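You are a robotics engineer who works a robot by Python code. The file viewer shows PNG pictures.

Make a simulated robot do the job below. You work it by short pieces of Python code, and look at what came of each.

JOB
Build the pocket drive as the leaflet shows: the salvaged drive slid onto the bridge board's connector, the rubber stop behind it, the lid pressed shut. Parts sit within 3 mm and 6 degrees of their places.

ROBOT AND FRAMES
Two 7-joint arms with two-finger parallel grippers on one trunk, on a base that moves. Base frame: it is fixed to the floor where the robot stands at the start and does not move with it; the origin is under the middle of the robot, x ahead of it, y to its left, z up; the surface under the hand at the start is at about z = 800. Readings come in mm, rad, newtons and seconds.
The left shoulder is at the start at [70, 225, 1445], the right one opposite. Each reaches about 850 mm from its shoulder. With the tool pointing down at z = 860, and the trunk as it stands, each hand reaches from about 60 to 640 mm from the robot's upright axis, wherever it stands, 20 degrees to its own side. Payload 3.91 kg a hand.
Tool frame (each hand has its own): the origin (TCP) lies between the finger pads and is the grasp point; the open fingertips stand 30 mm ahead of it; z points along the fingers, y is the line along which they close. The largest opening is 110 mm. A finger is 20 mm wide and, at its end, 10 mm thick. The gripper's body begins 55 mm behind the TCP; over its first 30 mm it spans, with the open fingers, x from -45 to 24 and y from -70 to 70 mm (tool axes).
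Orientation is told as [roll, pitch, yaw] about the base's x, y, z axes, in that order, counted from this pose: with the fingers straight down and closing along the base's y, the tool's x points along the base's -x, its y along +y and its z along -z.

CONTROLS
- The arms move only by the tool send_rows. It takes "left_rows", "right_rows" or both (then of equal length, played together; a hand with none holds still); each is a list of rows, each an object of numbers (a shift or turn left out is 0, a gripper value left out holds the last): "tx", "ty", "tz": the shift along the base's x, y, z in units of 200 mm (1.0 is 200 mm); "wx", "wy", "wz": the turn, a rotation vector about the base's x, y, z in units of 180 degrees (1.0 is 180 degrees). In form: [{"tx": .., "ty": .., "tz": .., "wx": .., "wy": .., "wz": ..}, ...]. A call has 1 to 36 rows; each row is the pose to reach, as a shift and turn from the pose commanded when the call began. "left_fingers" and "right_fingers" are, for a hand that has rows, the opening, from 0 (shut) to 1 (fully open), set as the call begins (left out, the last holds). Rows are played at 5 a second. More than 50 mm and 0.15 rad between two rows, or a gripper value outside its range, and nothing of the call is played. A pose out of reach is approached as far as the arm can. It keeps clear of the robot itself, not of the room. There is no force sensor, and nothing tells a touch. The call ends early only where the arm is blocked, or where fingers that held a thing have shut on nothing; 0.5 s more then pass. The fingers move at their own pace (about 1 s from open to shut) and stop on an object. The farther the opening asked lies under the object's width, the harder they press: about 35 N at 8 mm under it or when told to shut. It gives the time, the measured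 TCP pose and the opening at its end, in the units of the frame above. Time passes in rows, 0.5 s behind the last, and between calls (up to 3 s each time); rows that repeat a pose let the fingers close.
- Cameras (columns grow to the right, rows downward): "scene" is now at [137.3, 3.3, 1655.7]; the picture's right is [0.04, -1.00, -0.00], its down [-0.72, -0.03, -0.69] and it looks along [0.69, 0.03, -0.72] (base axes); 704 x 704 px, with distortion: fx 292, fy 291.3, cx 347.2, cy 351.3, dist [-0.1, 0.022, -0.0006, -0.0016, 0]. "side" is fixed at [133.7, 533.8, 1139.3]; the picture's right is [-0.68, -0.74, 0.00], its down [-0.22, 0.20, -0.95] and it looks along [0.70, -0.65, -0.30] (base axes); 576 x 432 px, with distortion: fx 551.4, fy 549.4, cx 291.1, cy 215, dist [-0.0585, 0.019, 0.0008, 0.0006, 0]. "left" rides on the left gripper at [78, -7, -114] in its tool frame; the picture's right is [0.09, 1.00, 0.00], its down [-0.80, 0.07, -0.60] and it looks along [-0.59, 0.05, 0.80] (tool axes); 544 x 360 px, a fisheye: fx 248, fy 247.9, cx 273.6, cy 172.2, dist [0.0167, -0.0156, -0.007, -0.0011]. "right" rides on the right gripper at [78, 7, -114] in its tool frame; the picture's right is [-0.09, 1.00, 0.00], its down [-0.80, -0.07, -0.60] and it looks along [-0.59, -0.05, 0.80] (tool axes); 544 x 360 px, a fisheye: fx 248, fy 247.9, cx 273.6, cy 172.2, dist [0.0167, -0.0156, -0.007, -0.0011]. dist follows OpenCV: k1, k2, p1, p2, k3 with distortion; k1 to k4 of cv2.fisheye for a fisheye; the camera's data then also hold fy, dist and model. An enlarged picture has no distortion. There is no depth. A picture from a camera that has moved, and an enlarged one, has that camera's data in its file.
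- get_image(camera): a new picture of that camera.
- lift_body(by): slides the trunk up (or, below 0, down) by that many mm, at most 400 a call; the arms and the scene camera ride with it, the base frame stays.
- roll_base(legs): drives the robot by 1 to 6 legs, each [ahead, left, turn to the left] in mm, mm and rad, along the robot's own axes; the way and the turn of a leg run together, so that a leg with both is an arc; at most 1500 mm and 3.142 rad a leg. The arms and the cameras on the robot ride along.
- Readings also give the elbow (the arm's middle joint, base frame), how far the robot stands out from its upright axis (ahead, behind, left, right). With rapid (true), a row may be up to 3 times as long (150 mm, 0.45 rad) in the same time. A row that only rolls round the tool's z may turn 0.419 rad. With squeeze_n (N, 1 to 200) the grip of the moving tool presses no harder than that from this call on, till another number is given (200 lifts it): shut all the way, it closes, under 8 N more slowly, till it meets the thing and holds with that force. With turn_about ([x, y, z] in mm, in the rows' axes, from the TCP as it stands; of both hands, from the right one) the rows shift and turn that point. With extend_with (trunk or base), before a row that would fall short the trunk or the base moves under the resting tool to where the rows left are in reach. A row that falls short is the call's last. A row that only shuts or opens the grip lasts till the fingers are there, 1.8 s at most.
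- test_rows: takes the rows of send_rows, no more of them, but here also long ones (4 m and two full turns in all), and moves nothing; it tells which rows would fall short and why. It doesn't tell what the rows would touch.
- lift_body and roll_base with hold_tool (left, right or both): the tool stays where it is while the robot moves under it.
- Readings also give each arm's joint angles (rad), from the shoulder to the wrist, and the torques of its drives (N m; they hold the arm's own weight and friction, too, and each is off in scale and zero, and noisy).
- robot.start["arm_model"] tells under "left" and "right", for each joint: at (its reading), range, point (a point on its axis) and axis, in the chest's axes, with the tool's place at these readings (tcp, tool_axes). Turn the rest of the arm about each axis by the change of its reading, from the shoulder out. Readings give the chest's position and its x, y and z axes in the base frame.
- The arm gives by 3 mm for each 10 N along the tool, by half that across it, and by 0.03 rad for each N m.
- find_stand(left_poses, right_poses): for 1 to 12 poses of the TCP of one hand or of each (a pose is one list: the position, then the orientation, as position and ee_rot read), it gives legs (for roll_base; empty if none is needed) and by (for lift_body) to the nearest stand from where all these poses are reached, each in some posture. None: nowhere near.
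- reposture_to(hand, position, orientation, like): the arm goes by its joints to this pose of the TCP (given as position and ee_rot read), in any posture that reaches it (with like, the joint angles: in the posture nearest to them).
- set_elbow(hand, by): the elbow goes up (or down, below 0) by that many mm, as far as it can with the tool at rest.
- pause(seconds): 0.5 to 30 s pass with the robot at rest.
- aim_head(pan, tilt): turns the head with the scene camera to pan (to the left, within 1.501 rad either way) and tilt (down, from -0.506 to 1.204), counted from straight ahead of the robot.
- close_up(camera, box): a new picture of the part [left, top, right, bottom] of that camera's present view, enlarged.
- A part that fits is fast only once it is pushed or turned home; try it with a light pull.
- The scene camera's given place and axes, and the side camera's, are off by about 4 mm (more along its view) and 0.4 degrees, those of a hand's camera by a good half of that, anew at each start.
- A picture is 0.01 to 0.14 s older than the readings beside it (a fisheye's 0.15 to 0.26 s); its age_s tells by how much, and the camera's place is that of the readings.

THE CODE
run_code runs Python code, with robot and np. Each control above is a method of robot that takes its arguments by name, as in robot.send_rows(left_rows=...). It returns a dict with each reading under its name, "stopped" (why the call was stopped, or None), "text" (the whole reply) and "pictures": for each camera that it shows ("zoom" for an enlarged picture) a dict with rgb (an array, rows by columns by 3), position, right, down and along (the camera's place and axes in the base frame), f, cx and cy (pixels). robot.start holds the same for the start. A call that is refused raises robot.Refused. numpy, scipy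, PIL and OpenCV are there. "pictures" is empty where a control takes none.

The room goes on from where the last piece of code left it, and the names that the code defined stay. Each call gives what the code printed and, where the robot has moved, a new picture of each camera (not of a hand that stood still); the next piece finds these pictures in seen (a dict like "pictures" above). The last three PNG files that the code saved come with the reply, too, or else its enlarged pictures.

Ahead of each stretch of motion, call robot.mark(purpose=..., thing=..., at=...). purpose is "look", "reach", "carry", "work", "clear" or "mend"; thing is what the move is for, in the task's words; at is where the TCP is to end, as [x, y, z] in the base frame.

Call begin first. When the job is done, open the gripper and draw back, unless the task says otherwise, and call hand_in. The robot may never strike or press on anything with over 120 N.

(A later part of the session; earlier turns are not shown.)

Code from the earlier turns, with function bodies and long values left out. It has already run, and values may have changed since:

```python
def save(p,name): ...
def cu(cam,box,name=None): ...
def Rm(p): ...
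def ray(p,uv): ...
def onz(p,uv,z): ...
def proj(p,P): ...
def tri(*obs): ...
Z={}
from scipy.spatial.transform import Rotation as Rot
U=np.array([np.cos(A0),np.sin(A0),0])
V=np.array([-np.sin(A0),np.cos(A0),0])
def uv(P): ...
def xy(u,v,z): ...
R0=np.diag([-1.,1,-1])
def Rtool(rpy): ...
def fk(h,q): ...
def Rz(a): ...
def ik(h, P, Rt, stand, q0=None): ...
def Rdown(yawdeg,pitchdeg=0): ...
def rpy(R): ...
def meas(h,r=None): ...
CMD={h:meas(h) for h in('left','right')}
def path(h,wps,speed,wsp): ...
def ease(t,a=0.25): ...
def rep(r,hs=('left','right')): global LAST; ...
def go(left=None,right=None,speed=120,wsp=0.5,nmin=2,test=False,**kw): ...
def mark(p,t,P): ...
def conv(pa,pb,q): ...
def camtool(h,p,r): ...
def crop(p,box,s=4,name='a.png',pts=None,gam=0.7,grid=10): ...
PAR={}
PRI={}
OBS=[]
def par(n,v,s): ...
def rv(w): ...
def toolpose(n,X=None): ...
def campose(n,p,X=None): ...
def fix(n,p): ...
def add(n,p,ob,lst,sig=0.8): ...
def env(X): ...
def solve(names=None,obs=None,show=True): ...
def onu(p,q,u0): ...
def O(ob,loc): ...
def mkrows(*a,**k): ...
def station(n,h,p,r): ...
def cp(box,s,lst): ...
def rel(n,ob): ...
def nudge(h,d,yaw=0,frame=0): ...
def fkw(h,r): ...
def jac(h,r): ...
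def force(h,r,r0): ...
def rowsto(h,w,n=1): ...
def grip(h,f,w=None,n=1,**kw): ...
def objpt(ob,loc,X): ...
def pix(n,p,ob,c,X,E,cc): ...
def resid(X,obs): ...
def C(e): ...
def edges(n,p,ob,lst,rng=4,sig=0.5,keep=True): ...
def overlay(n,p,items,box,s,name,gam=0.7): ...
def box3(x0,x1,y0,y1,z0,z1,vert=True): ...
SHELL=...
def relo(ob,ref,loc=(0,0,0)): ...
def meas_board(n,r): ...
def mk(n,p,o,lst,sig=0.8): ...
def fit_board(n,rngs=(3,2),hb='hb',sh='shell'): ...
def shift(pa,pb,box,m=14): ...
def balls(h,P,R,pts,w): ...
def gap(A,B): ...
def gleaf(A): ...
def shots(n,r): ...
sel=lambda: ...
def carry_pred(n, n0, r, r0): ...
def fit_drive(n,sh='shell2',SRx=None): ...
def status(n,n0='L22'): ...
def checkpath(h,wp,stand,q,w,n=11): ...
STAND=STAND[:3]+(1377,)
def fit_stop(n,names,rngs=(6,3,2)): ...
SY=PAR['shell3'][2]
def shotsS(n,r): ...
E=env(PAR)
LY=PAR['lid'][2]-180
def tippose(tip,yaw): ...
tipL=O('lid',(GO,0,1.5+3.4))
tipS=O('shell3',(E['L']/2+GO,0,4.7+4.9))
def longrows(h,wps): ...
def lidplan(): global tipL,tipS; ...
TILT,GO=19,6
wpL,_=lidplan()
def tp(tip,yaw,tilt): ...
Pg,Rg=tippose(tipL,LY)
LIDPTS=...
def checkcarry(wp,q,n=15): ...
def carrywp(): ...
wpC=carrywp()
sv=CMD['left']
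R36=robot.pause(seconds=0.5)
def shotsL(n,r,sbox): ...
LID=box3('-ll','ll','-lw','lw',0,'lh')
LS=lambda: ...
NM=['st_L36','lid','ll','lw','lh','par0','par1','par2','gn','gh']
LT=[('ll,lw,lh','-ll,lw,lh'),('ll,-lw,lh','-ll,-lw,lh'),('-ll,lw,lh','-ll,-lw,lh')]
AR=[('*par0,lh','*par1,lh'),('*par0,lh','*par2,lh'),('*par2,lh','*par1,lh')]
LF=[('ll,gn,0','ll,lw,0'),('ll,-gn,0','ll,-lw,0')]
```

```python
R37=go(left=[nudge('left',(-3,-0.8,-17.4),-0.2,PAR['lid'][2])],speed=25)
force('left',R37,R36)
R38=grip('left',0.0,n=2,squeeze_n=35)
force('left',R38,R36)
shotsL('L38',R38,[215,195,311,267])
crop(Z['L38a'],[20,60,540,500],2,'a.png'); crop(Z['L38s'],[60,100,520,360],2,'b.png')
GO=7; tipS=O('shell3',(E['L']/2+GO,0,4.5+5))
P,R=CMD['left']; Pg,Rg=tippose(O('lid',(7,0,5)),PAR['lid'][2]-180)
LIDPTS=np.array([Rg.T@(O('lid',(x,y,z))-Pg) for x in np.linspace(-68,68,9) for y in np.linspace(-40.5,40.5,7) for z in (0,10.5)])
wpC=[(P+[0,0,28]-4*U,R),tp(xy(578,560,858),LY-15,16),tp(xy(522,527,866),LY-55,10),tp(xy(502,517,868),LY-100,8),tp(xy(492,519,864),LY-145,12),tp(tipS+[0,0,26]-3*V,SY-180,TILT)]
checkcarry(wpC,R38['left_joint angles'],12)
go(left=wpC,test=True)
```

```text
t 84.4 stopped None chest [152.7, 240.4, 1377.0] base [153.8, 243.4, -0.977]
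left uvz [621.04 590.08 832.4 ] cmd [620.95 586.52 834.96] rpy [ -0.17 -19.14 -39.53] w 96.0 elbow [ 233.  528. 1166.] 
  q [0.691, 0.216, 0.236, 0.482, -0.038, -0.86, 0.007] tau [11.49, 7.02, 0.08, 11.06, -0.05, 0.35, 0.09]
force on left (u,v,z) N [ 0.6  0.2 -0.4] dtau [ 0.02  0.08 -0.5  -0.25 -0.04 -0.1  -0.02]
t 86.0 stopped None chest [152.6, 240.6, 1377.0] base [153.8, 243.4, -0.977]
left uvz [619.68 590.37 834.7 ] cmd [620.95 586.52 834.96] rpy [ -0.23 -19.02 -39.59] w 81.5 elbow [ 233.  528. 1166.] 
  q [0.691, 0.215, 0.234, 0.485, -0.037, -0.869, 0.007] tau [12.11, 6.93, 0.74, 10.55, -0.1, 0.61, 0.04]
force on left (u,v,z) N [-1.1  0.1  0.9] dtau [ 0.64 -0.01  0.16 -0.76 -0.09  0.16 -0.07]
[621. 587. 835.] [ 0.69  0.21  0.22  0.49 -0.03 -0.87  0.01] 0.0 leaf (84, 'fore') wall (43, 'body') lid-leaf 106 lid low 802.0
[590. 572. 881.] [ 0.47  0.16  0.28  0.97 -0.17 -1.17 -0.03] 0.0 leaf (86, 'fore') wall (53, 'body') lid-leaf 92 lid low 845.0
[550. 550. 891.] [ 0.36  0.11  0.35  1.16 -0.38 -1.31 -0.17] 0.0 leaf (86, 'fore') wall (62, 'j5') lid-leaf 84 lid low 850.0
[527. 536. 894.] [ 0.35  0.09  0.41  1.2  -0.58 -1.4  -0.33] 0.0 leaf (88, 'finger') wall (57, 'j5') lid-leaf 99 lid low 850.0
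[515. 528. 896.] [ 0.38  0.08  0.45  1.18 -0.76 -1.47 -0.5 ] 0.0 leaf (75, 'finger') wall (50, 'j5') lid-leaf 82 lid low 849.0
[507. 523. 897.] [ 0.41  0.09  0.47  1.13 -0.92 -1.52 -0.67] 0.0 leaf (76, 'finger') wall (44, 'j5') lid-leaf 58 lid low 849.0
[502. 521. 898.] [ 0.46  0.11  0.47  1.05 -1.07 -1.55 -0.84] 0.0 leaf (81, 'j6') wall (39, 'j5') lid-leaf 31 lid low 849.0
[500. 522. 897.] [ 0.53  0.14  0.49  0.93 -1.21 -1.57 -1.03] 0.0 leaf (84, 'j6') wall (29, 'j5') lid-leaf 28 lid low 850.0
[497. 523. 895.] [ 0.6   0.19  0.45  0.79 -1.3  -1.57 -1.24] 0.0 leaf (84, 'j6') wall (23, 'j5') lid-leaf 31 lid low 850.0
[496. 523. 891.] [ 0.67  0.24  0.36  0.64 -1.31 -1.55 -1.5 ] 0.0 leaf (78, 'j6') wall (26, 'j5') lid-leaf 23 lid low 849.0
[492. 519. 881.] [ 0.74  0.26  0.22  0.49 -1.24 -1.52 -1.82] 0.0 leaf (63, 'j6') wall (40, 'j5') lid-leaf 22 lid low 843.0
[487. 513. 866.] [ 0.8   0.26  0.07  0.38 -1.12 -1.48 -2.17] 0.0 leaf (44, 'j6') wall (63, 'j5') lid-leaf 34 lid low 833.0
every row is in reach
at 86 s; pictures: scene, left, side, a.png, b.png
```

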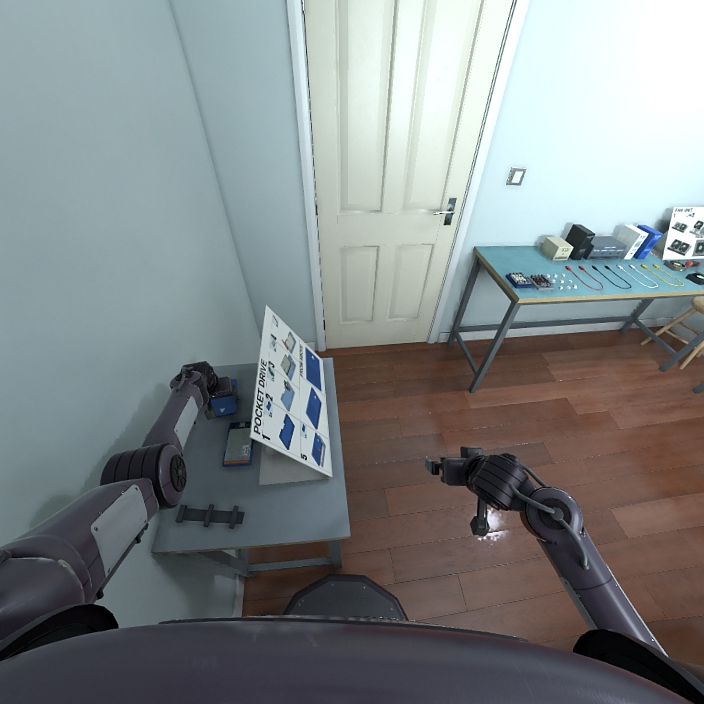

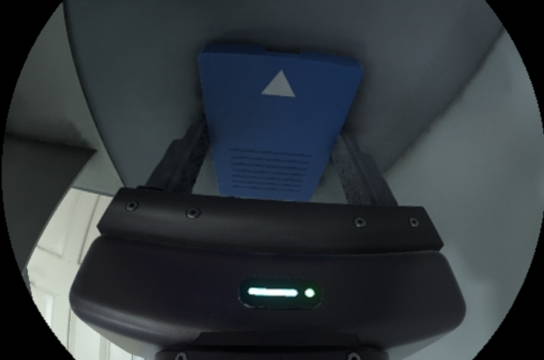

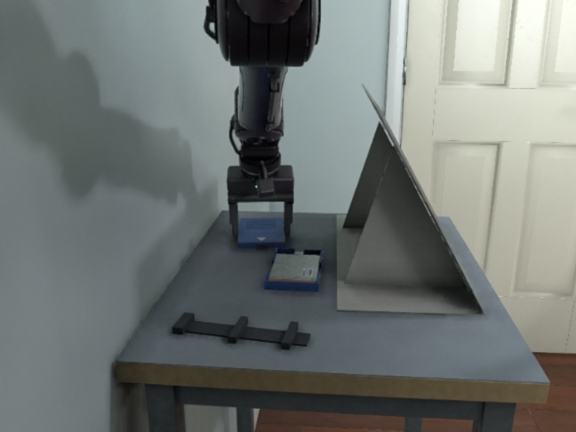

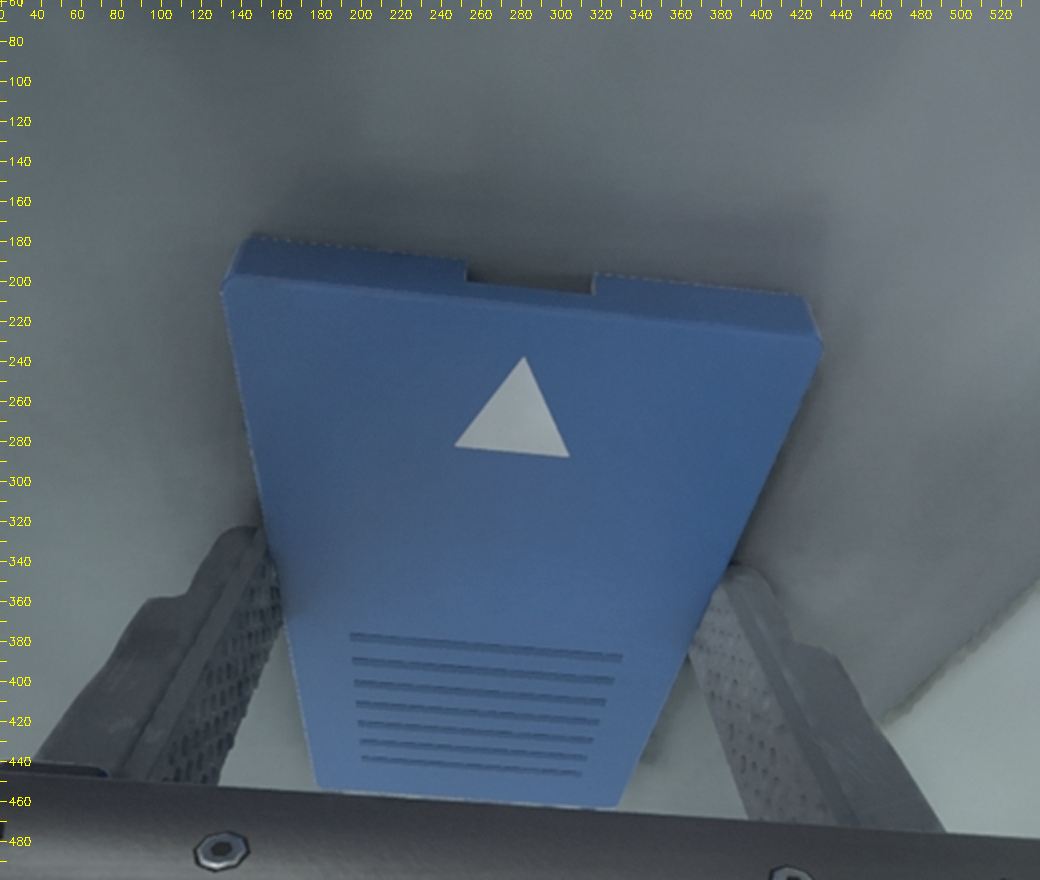

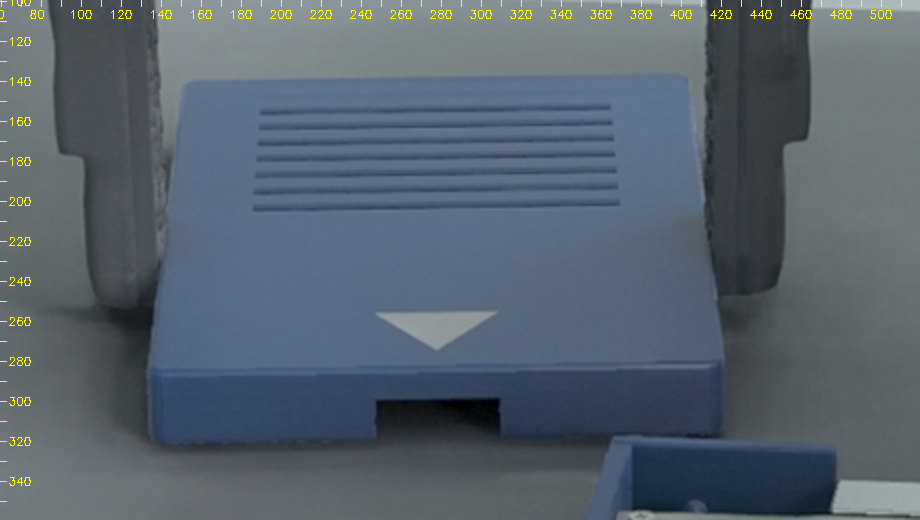

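```python
mark('carry','lid',tippose(tipS,SY-180)[0])
R39=go(left=wpC[:5]+[tp(xy(482,516,853),LY-176,16.5)],speed=90,wsp=0.5)
if not R39['stopped']:
    R39=go(left=wpC[5:],speed=30,wsp=0.3)
R39=robot.pause(seconds=0.5)
shotsL('L39',R39,[245,228,341,300]); Z['L39h']=cu('scene',[180,385,297,502],'c.png')
par('hl',[0,0,0,0,0,0],[1.5,.5,1,1,1,1])
Ro=R0@Rg.T@Rz(np.radians(PAR['lid'][2])); PRI['hl'][0][:]=np.r_[R0@Rg.T@(O('lid',(0,0,0))-Pg),np.degrees(Rot.from_matrix(Ro).as_rotvec())]; PAR['hl']=PRI['hl'][0].copy()
overlay('L39',Z['L39a'],[('shell3',SHELL),(('L39','hl'),LID)],[60,60,500,480],2,'a.png'); overlay('side',Z['L39s'],[(('L39','hl'),LID)],[80,20,500,390],3,'b.png')
```

```text
t 93.5 stopped None chest [153.5, 240.6, 1376.2] base [153.8, 243.4, -0.977]
left uvz [490.83 520.92 881.5 ] cmd [490.34 517.75 881.76] rpy [  0.17 -16.56 144.56] w 81.5 elbow [ 242.  539. 1178.] 
  q [0.742, 0.264, 0.239, 0.496, -1.241, -1.538, -1.901] tau [11.46, 5.75, 1.14, 9.13, -0.29, 0.02, 0.09]
t 94.6 stopped None chest [153.6, 240.2, 1376.2] base [153.8, 243.4, -0.977]
left uvz [486.34 517.3  866.1 ] cmd [486.54 513.03 866.11] rpy [  0.06 -19.02 131.67] w 81.5 elbow [ 251.  536. 1188.] 
  q [0.787, 0.265, 0.087, 0.393, -1.126, -1.482, -2.166] tau [11.87, 6.23, 1.27, 9.64, -0.34, -0.1, 0.02]
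at 95 s; pictures: scene, left, side, c.png, a.png, b.png
```

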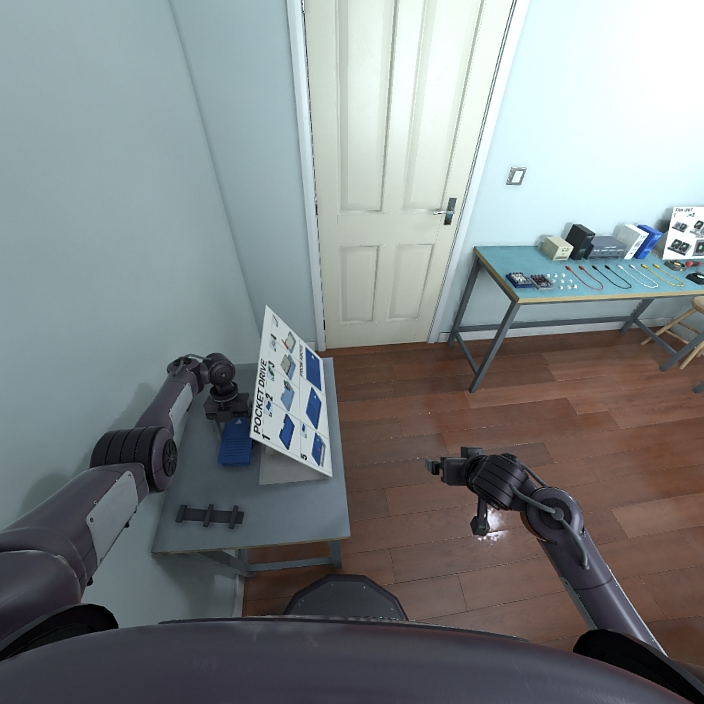

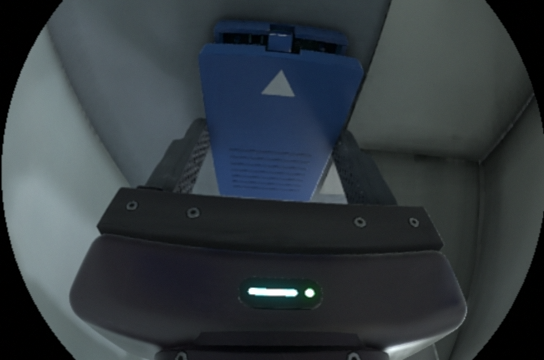

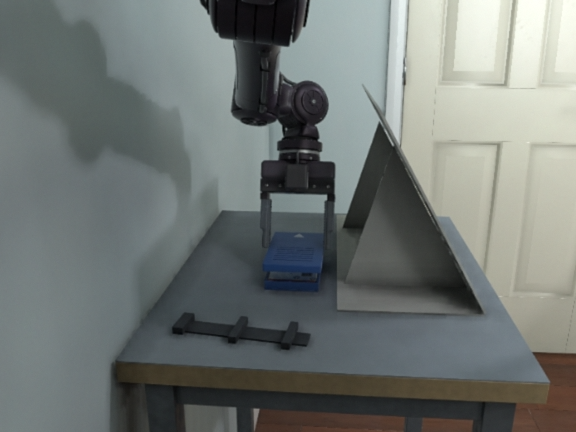

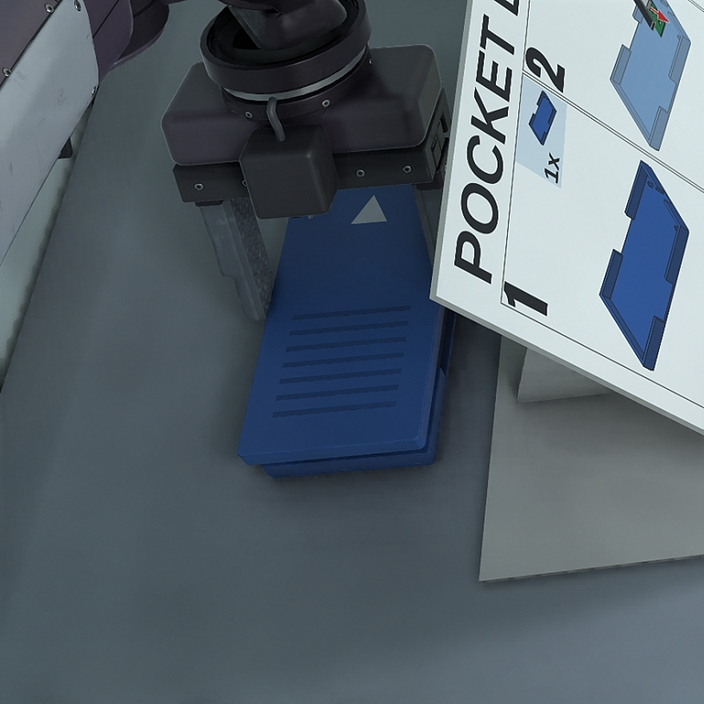

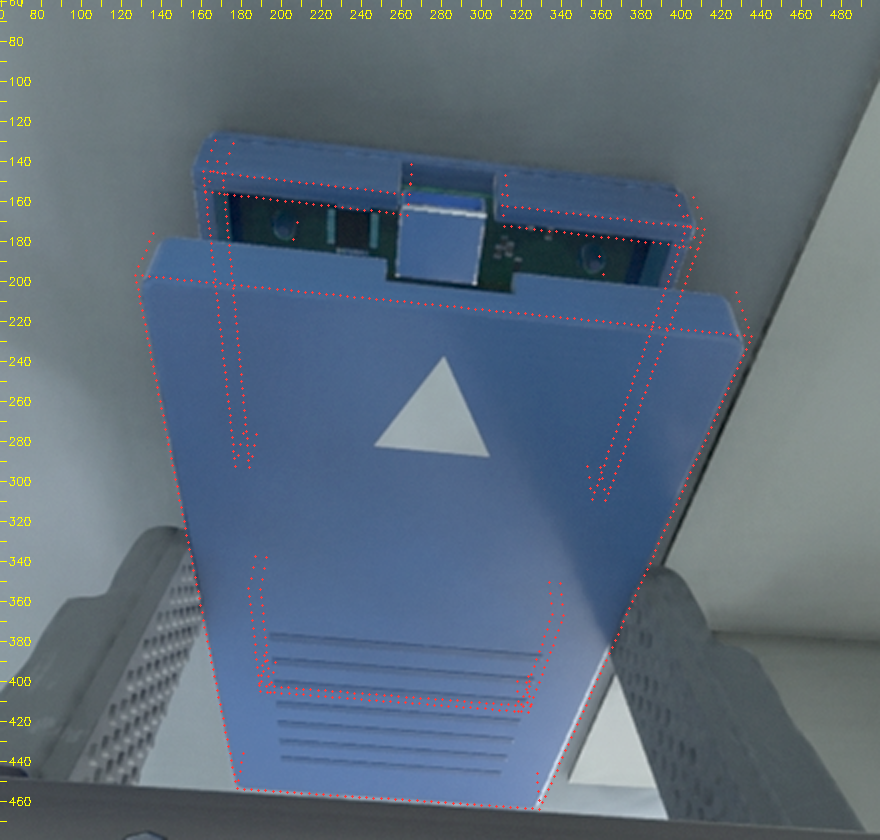

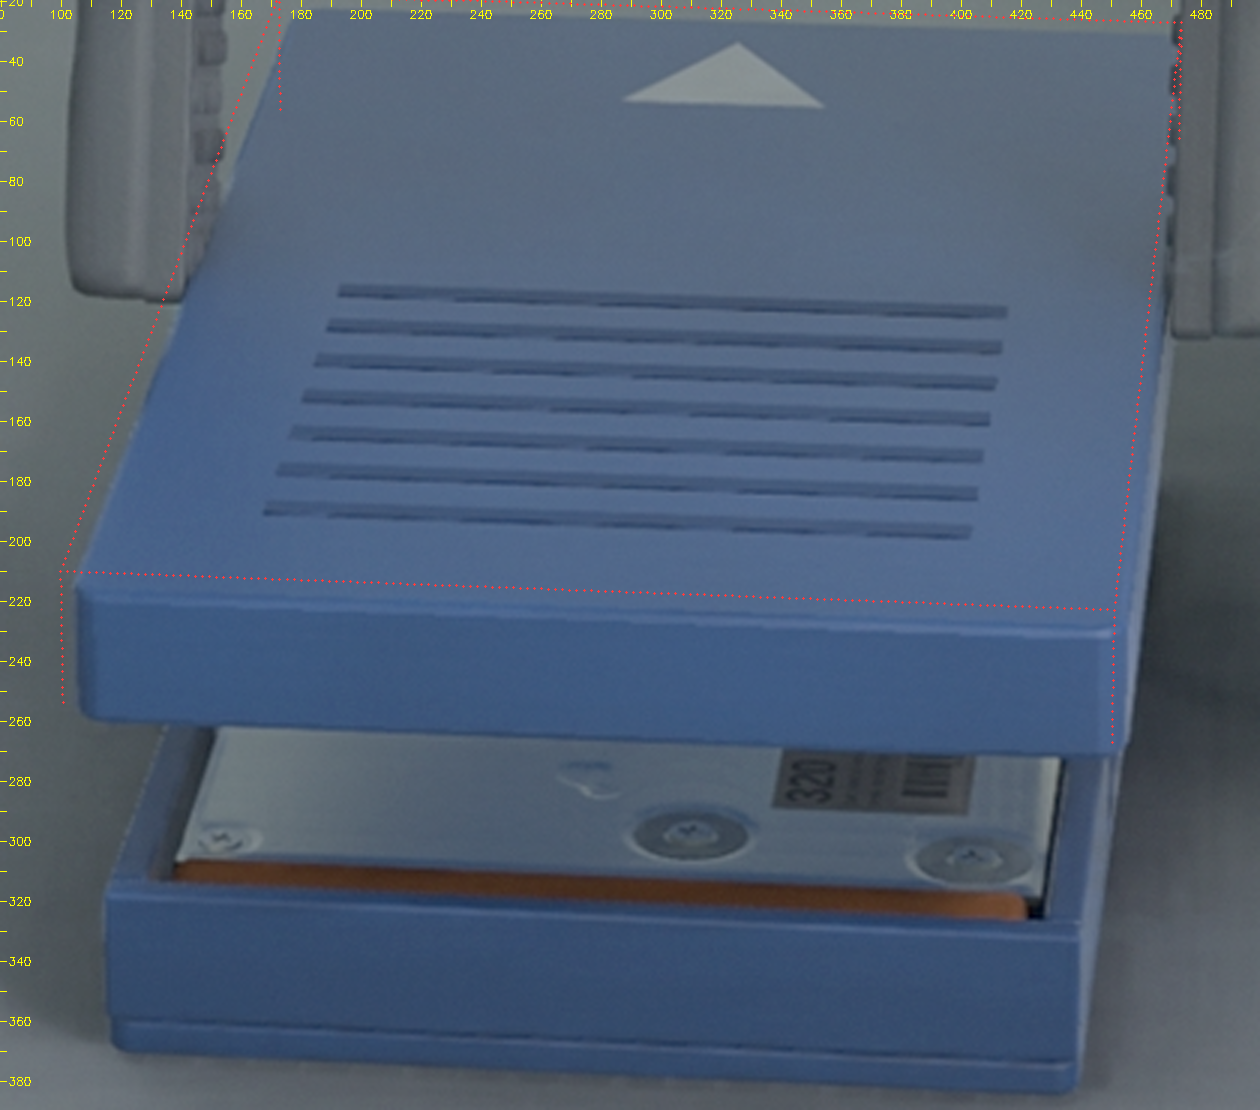

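```python
par('LL',68.2,.6); par('LW',40.85,.25); par('shell4',PAR['shell3'],[.3,.3,.1])
Z['L39f']=cu('left',[192,5,372,100]); HL=('L39','hl')
ob=mk('L39',Z['L39a'],HL,cp([60,60],2,[('*par0,lh',(444,355)),('*par2,lh',(373,446)),('*par1,lh',(490,458)),('ll,gn,0',(387,259)),('ll,-gn,0',(513,272))]),.7)
ob+=mk('L39',Z['L39a'],'shell4',cp([60,60],2,[('L-t,Wh-t,H',(213,191)),('L-t,t-Wh,H',(675,243)),('L,-g,H',(495,200)),('L,g,H',(401,191))]),.8)
ob+=mk('side',Z['L39s'],HL,cp([80,20],3,[('*par0,lh',(738,42)),('*par2,lh',(620,101)),('*par1,lh',(826,108)),('-ll,lw,lh',(75,583)),('-ll,lw,0',(78,720)),('-ll,-lw,0',(1124,758))]),.8)
solve(['st_L39','hl'],ob); relo(HL,'shell4')
def lid_obs(n,rng,sh='shell4',inner=True):
    hl=(n,'hl'); k=dict(rng=rng,keep=False)
    ob=edges(n,Z[n+'f'],hl,AR+[('LL,gn,0','LL,LW,0',(.1,.8)),('LL,-gn,0','LL,-LW,0',(.1,.8)),('LL,gn,0','LL,gn,gh'),('LL,-gn,0','LL,-gn,gh')],sig=.4,**k)
    ob+=edges(n,Z[n+'a'],hl,LT[:2],sig=.4,**k)
    ob+=edges(n,Z[n+'f'],sh,([('L-t,g,H','L-t,Wh-t,H'),('L-t,-g,H','L-t,t-Wh,H')] if inner else [])+[('L,-g,fl','L,-g,H',(.1,.6)),('L,g,fl','L,g,H',(.1,.6)),('L,Wh,0.35','L,-Wh,0.35')],sig=.4,**k)
    ob+=edges('side',Z[n+'s'],hl,AR+[('-LL,LW,0.2','-LL,-LW,0.2',(.12,.88)),('-LL+1.5,LW,0','-LL+1.5,LW,lh',(.2,.8)),('ll,lw,lh','-ll,lw,lh'),('ll,lw,lh','ll,-lw,lh'),('-LL,-LW,0.6','0,-LW,0.6',(.1,.9))],sig=.4,**k)
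    ob+=edges('side',Z[n+'s'],sh,[('0.5,Wh,fl','0.5,Wh,H',(.1,.7)),('0,Wh,0.2','0,-Wh,0.2'),('0,-Wh,0.5','30,-Wh,0.5')],sig=.4,**k)
    return ob
for rng in (4,2): ob=lid_obs('L39',rng); solve(['st_L39','hl','LL','LW','shell4','gn'],ob,show=rng==2)
d,a=relo(HL,'shell4'); print('target x',E['L']/2)
LIDB=[('LL,LW,0','LL,-LW,0'),('-LL,LW,0','-LL,-LW,0'),('LL,gn,0','LL,gn,gh'),('LL,-gn,0','LL,-gn,gh'),('-LL,LW,0','-LL,LW,lh'),('-LL,-LW,0','LL,-LW,0')]+AR+LT
SHB=[('L,Wh,0','L,-Wh,0'),('0,Wh,0','0,-Wh,0'),('0,Wh,0','0,Wh,H'),('0,-Wh,0','30,-Wh,0')]
overlay('L39',Z['L39f'],[('shell4',SHELL[40:56]+SHB[:1]),(HL,LIDB)],[60,130,490,380],3,'a.png'); overlay('side',Z['L39s'],[(HL,LIDB),('shell4',SHB[1:])],[80,10,500,390],3,'b.png')
```

```text
rms 0.7840971109868256
 big L39 shell4 L,-g,H [2.01 1.08]
st_L39 [-0.05  3.55  0.97  0.03 -0.06  6.73] +-[0.18 0.19 0.43 1.46 1.46 2.32]; hl [   5.16   -0.16  -37.1   -29.93    0.02 -177.57] +-[0.15 0.16 0.46 0.2  0.3  0.15]
('L39', 'hl') in shell4 [62.59 -0.67 30.81] [-0.07 -0.29  0.37]
rms 2.168354023657382
 big L39 ('L39', 'hl') ll,-lw,lh | -ll,-lw,lh [-3.84  0.32]
 big L39 shell4 L-t,g,H | L-t,Wh-t,H [-2.57  0.17]
 big L39 shell4 L,-g,fl | L,-g,H [1.45 2.34]
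 big L39 shell4 L,g,fl | L,g,H [-1.15 -1.25]
 big side ('L39', 'hl') ll,lw,lh | ll,-lw,lh [0.64 1.39]
rms 1.2518193150928645
 big L39 shell4 L,-g,fl | L,-g,H [1.28 1.77]
 big L39 shell4 L,g,fl | L,g,H [-1.09 -1.2 ]
 big side ('L39', 'hl') ll,lw,lh | ll,-lw,lh [0.99 1.04]
st_L39 [-0.44  3.88  1.91  0.05 -0.12  6.39] +-[0.14 0.13 0.21 1.42 1.41 1.28]; hl [   5.38   -0.08  -37.99  -30.15    0.27 -177.56] +-[0.1  0.07 0.22 0.15 0.22 0.06]; LL [67.68] +-[0.08]; LW [40.51] +-[0.05]; shell4 [654.2   48.87 -48.76] +-[0.11 0.11 0.06]; gn [8.59] +-[0.05]
('L39', 'hl') in shell4 [62.47 -0.86 30.96] [-0.23 -0.43  0.3 ]
target x 65.67024348300957
at 95 s; pictures: a.png, b.png
```

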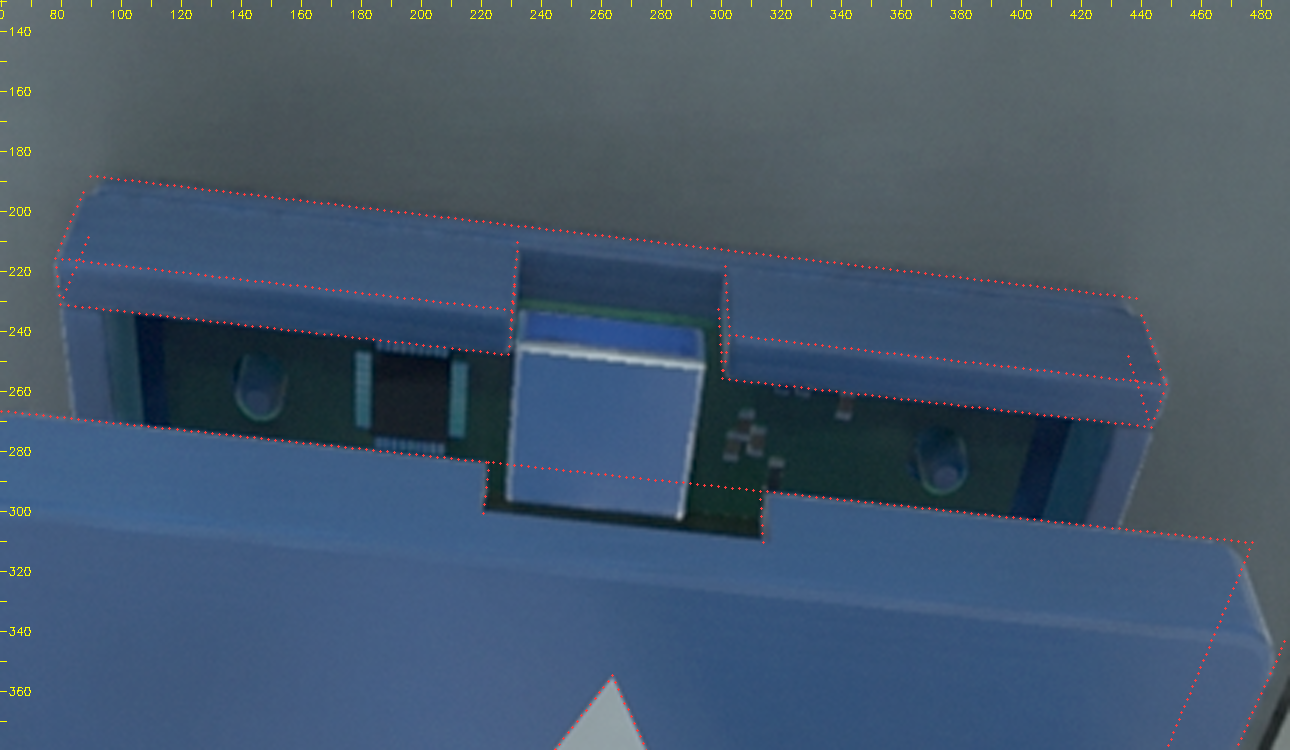

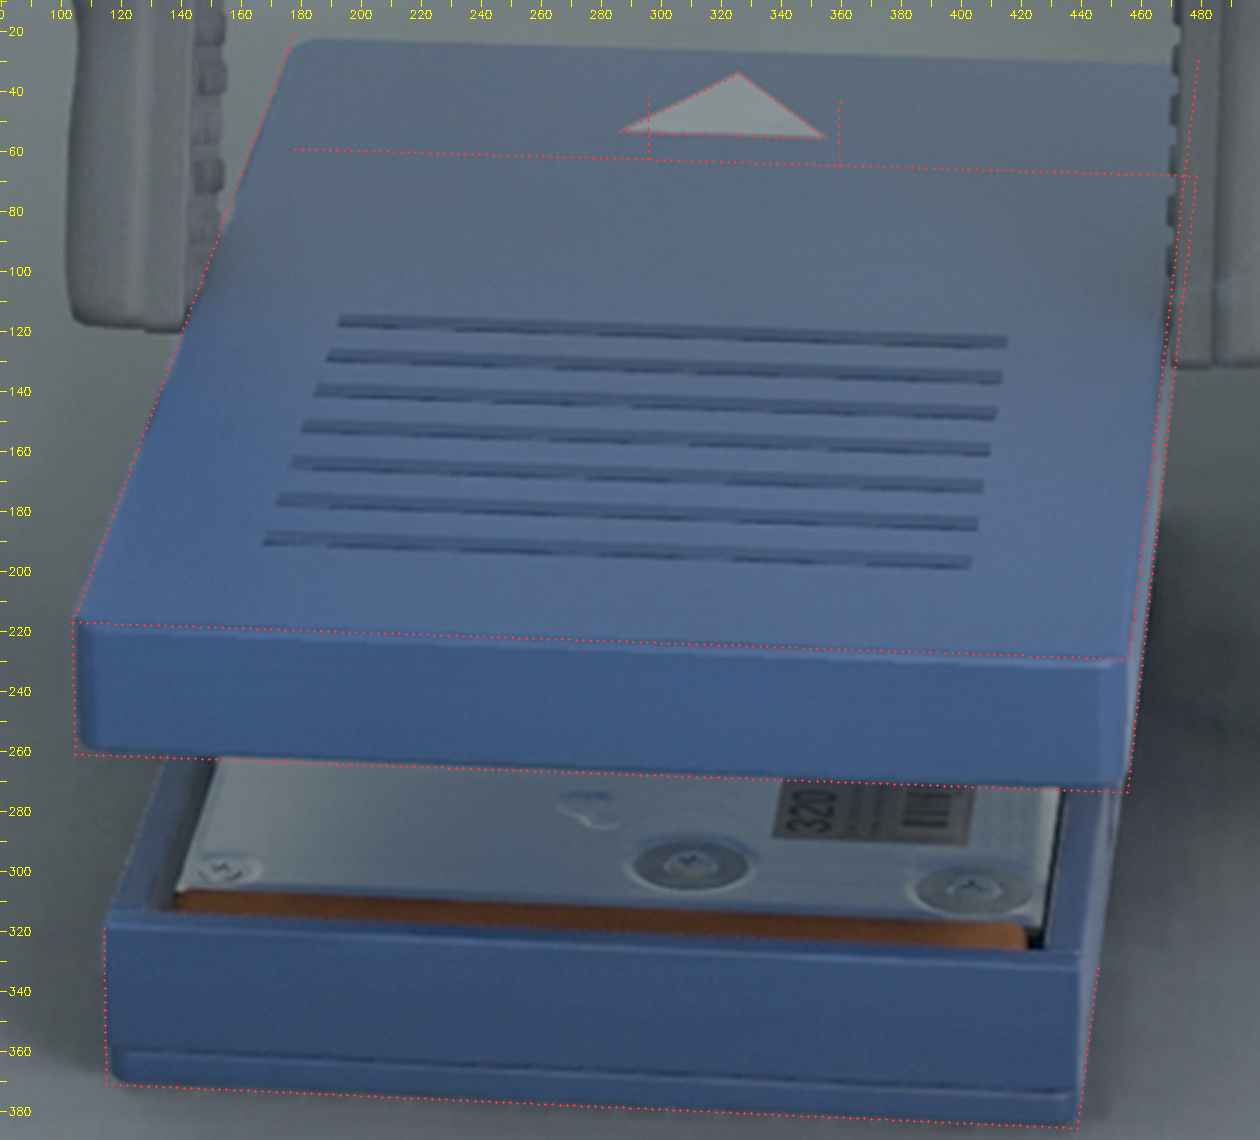

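```python
SY=PAR['shell4'][2]
def shotsL2(n,r):
    Z[n+'a']=cu('left',[150,5,400,215]); Z[n+'f']=cu('left',[192,5,372,100]); Z[n+'s']=cu('side',[245,228,341,300]); station(n,'left',Z[n+'a'],r)
def fit_lid(n,n0,r,rngs=(5,3,2),names=None,inner=False):
    shotsL2(n,r); carry_pred(n,n0,r,None)
    for rng in rngs: solve(names or ['st_'+n],[o for o in lid_obs(n,rng,inner=inner)],show=False)
    d,a=relo((n,'hl'),'shell4'); relo((n,'hl'),'shell4',(-65.67,0,0)); relo((n,'hl'),'shell4',(65.67,0,0))
    overlay(n,Z[n+'f'],[('shell4',SHB[:1]+[('L,g,fl','L,g,H'),('L,-g,fl','L,-g,H'),('L,Wh,0','L,Wh,H'),('L,-Wh,0','L,-Wh,H')]),((n,'hl'),LIDB)],[40,170,500,380],3,'a.png'); overlay('side',Z[n+'s'],[((n,'hl'),LIDB),('shell4',SHB[1:])],[80,60,500,390],3,'b.png')
    return d,a
CM0=CMD['left']
R40=go(left=[nudge('left',(3.0,0.7,-15.6),-0.28,SY)],speed=18)
R40=robot.pause(seconds=0.5)
d,a=fit_lid('L40','L39',R40)
```

```text
t 96.4 stopped None chest [153.5, 240.3, 1376.2] base [153.8, 243.4, -0.977]
left uvz [489.77 516.62 848.8 ] cmd [489.55 513.68 850.51] rpy [  0.11 -19.14 131.21] w 81.5 elbow [ 255.  534. 1190.] 
  q [0.81, 0.262, 0.024, 0.319, -0.962, -1.415, -2.313] tau [11.84, 5.56, 1.11, 9.24, -0.48, -0.17, 0.16]
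rms 1.2650801388867794
 big L40 shell4 L,-g,fl | L,-g,H [1.14 1.77]
 big L40 shell4 L,g,fl | L,g,H [-1.13 -1.39]
 big side ('L40', 'hl') ll,lw,lh | ll,-lw,lh [0.85 1.01]
rms 1.3616056972470725
 big L40 shell4 L,-g,fl | L,-g,H [1.31 2.22]
 big L40 shell4 L,g,fl | L,g,H [-1.18 -1.38]
 big side ('L40', 'hl') ll,lw,lh | ll,-lw,lh [0.88 0.99]
rms 1.2815772201575983
 big L40 shell4 L,-g,fl | L,-g,H [1.3 1.9]
 big L40 shell4 L,g,fl | L,g,H [-1.21 -1.32]
 big side ('L40', 'hl') ll,lw,lh | ll,-lw,lh [0.81 1.01]
('L40', 'hl') in shell4 [65.55 -0.55 15.08] [-0.18 -0.1  -0.13]
('L40', 'hl') in shell4 [-0.12 -0.4  14.97] [-0.18 -0.1  -0.13]
('L40', 'hl') in shell4 [131.22  -0.7   15.19] [-0.18 -0.1  -0.13]
at 97 s; pictures: scene, left, side, a.png, b.png
```

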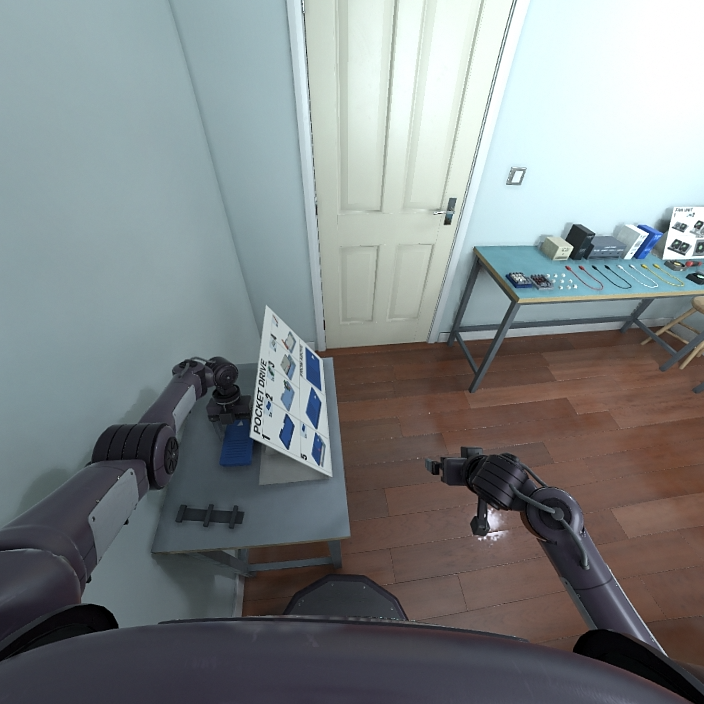

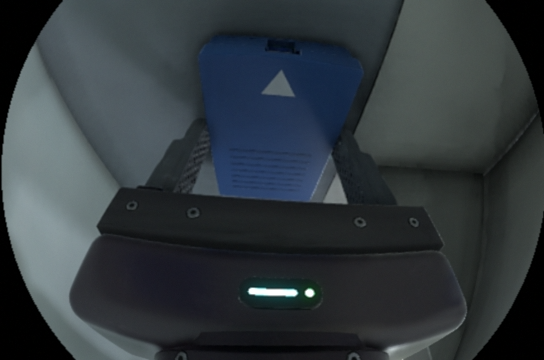

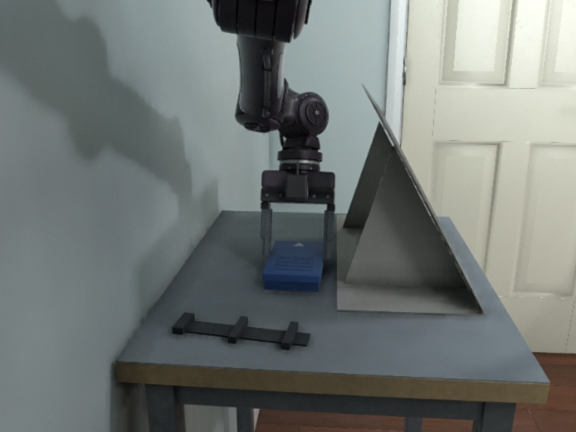

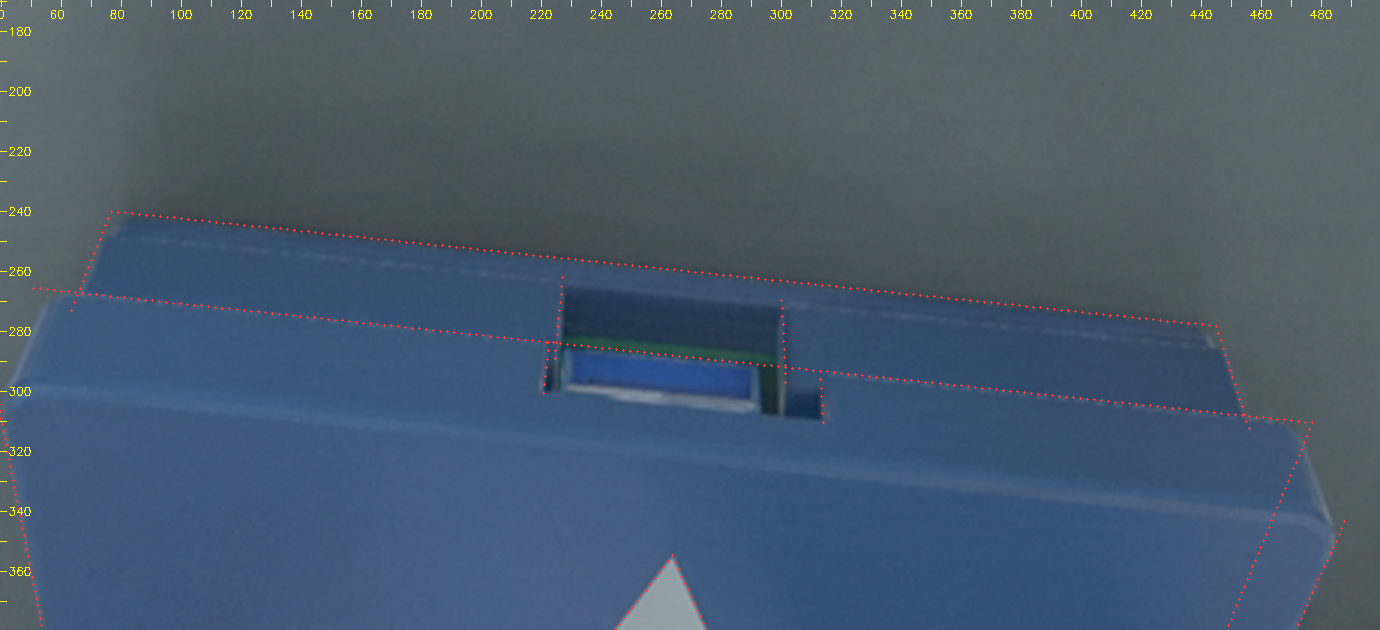

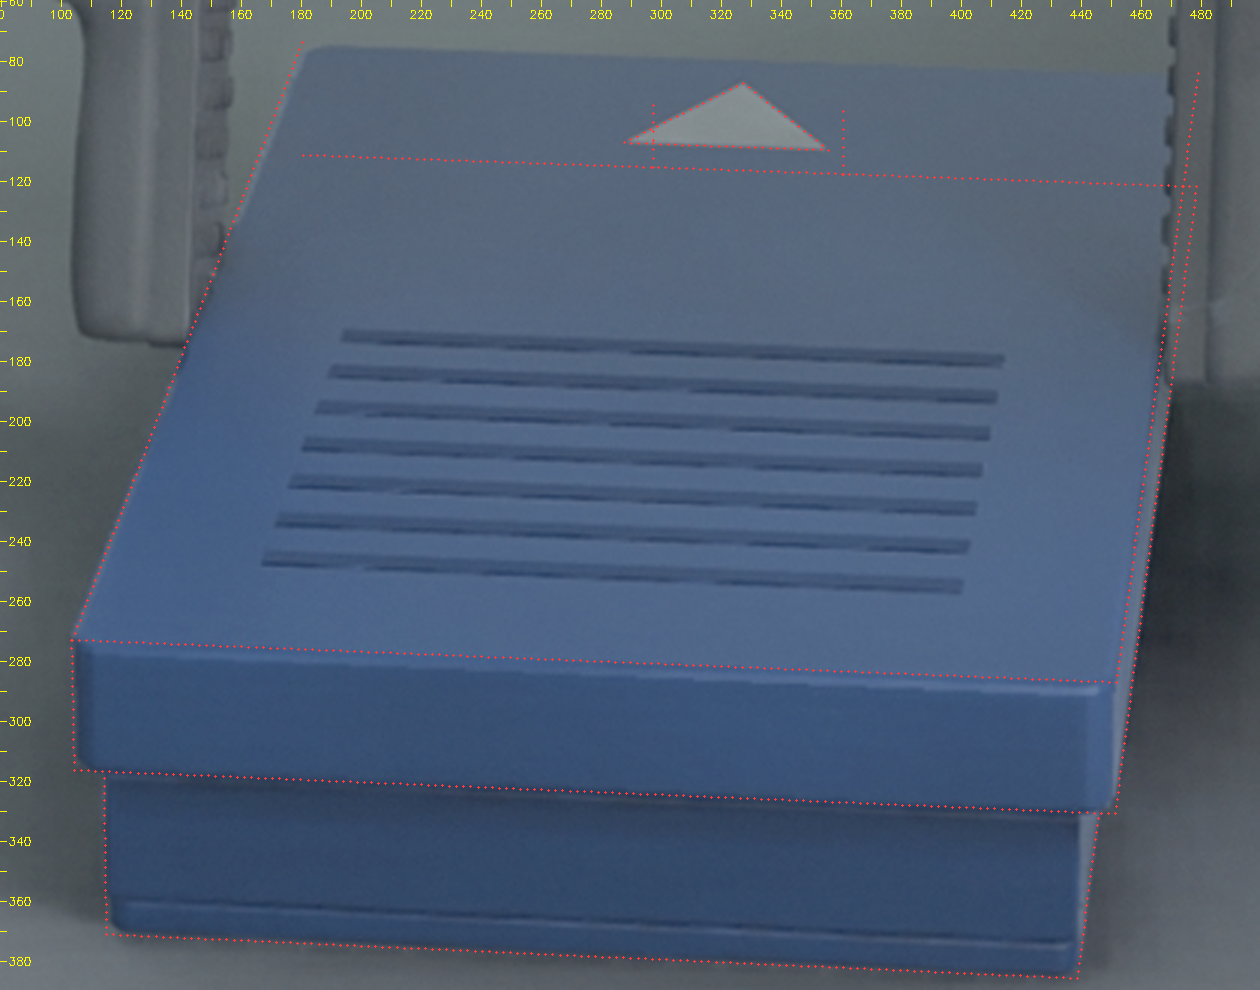

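```python
CM0=CMD['left']
R41=go(left=[nudge('left',(0.05,0.55,-1.1),0.06,SY)],speed=10)
R41=robot.pause(seconds=0.5); force('left',R41,R40)
d,a=fit_lid('L41','L40',R41)
```

```text
t 98.2 stopped None chest [153.6, 240.5, 1376.2] base [153.8, 243.4, -0.977]
left uvz [489.3  517.59 850.3 ] cmd [489.61 514.23 849.41] rpy [  0.11 -19.14 131.21] w 81.5 elbow [ 255.  533. 1192.] 
  q [0.808, 0.265, 0.024, 0.321, -0.965, -1.414, -2.313] tau [11.6, 6.16, 1.76, 9.06, -0.52, -0.41, 0.11]
force on left (u,v,z) N [ 0.1 -0.4 -0.3] dtau [ 0.11  0.48 -0.02 -0.13 -0.03 -0.07 -0.01]
rms 3.240893114347444
 big L41 shell4 L,-g,fl | L,-g,H [1.15 1.58]
 big L41 shell4 L,Wh,0.35 | L,-Wh,0.35 [-6.69  1.3 ]
 big side ('L41', 'hl') ll,lw,lh | ll,-lw,lh [0.92 0.83]
 big side ('L41', 'hl') -LL,-LW,0.6 | 0,-LW,0.6 [0.87 0.76]
 big side shell4 0,-Wh,0.5 | 30,-Wh,0.5 [ 0.4 -4.5]
rms 1.2308263942471378
 big L41 shell4 L,-g,fl | L,-g,H [1.11 1.43]
 big side ('L41', 'hl') ll,lw,lh | ll,-lw,lh [0.85 0.87]
 big side ('L41', 'hl') -LL,-LW,0.6 | 0,-LW,0.6 [1.14 0.98]
rms 1.241551202816809
 big L41 shell4 L,-g,fl | L,-g,H [1.18 1.47]
 big side ('L41', 'hl') ll,lw,lh | ll,-lw,lh [0.9  0.89]
 big side ('L41', 'hl') -LL,-LW,0.6 | 0,-LW,0.6 [1.08 0.97]
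('L41', 'hl') in shell4 [66.29  0.96 14.09] [-0.17 -0.14 -0.19]
('L41', 'hl') in shell4 [ 0.62  1.18 13.93] [-0.17 -0.14 -0.19]
('L41', 'hl') in shell4 [131.96   0.74  14.25] [-0.17 -0.14 -0.19]
at 99 s; pictures: scene, side, a.png, b.png
```

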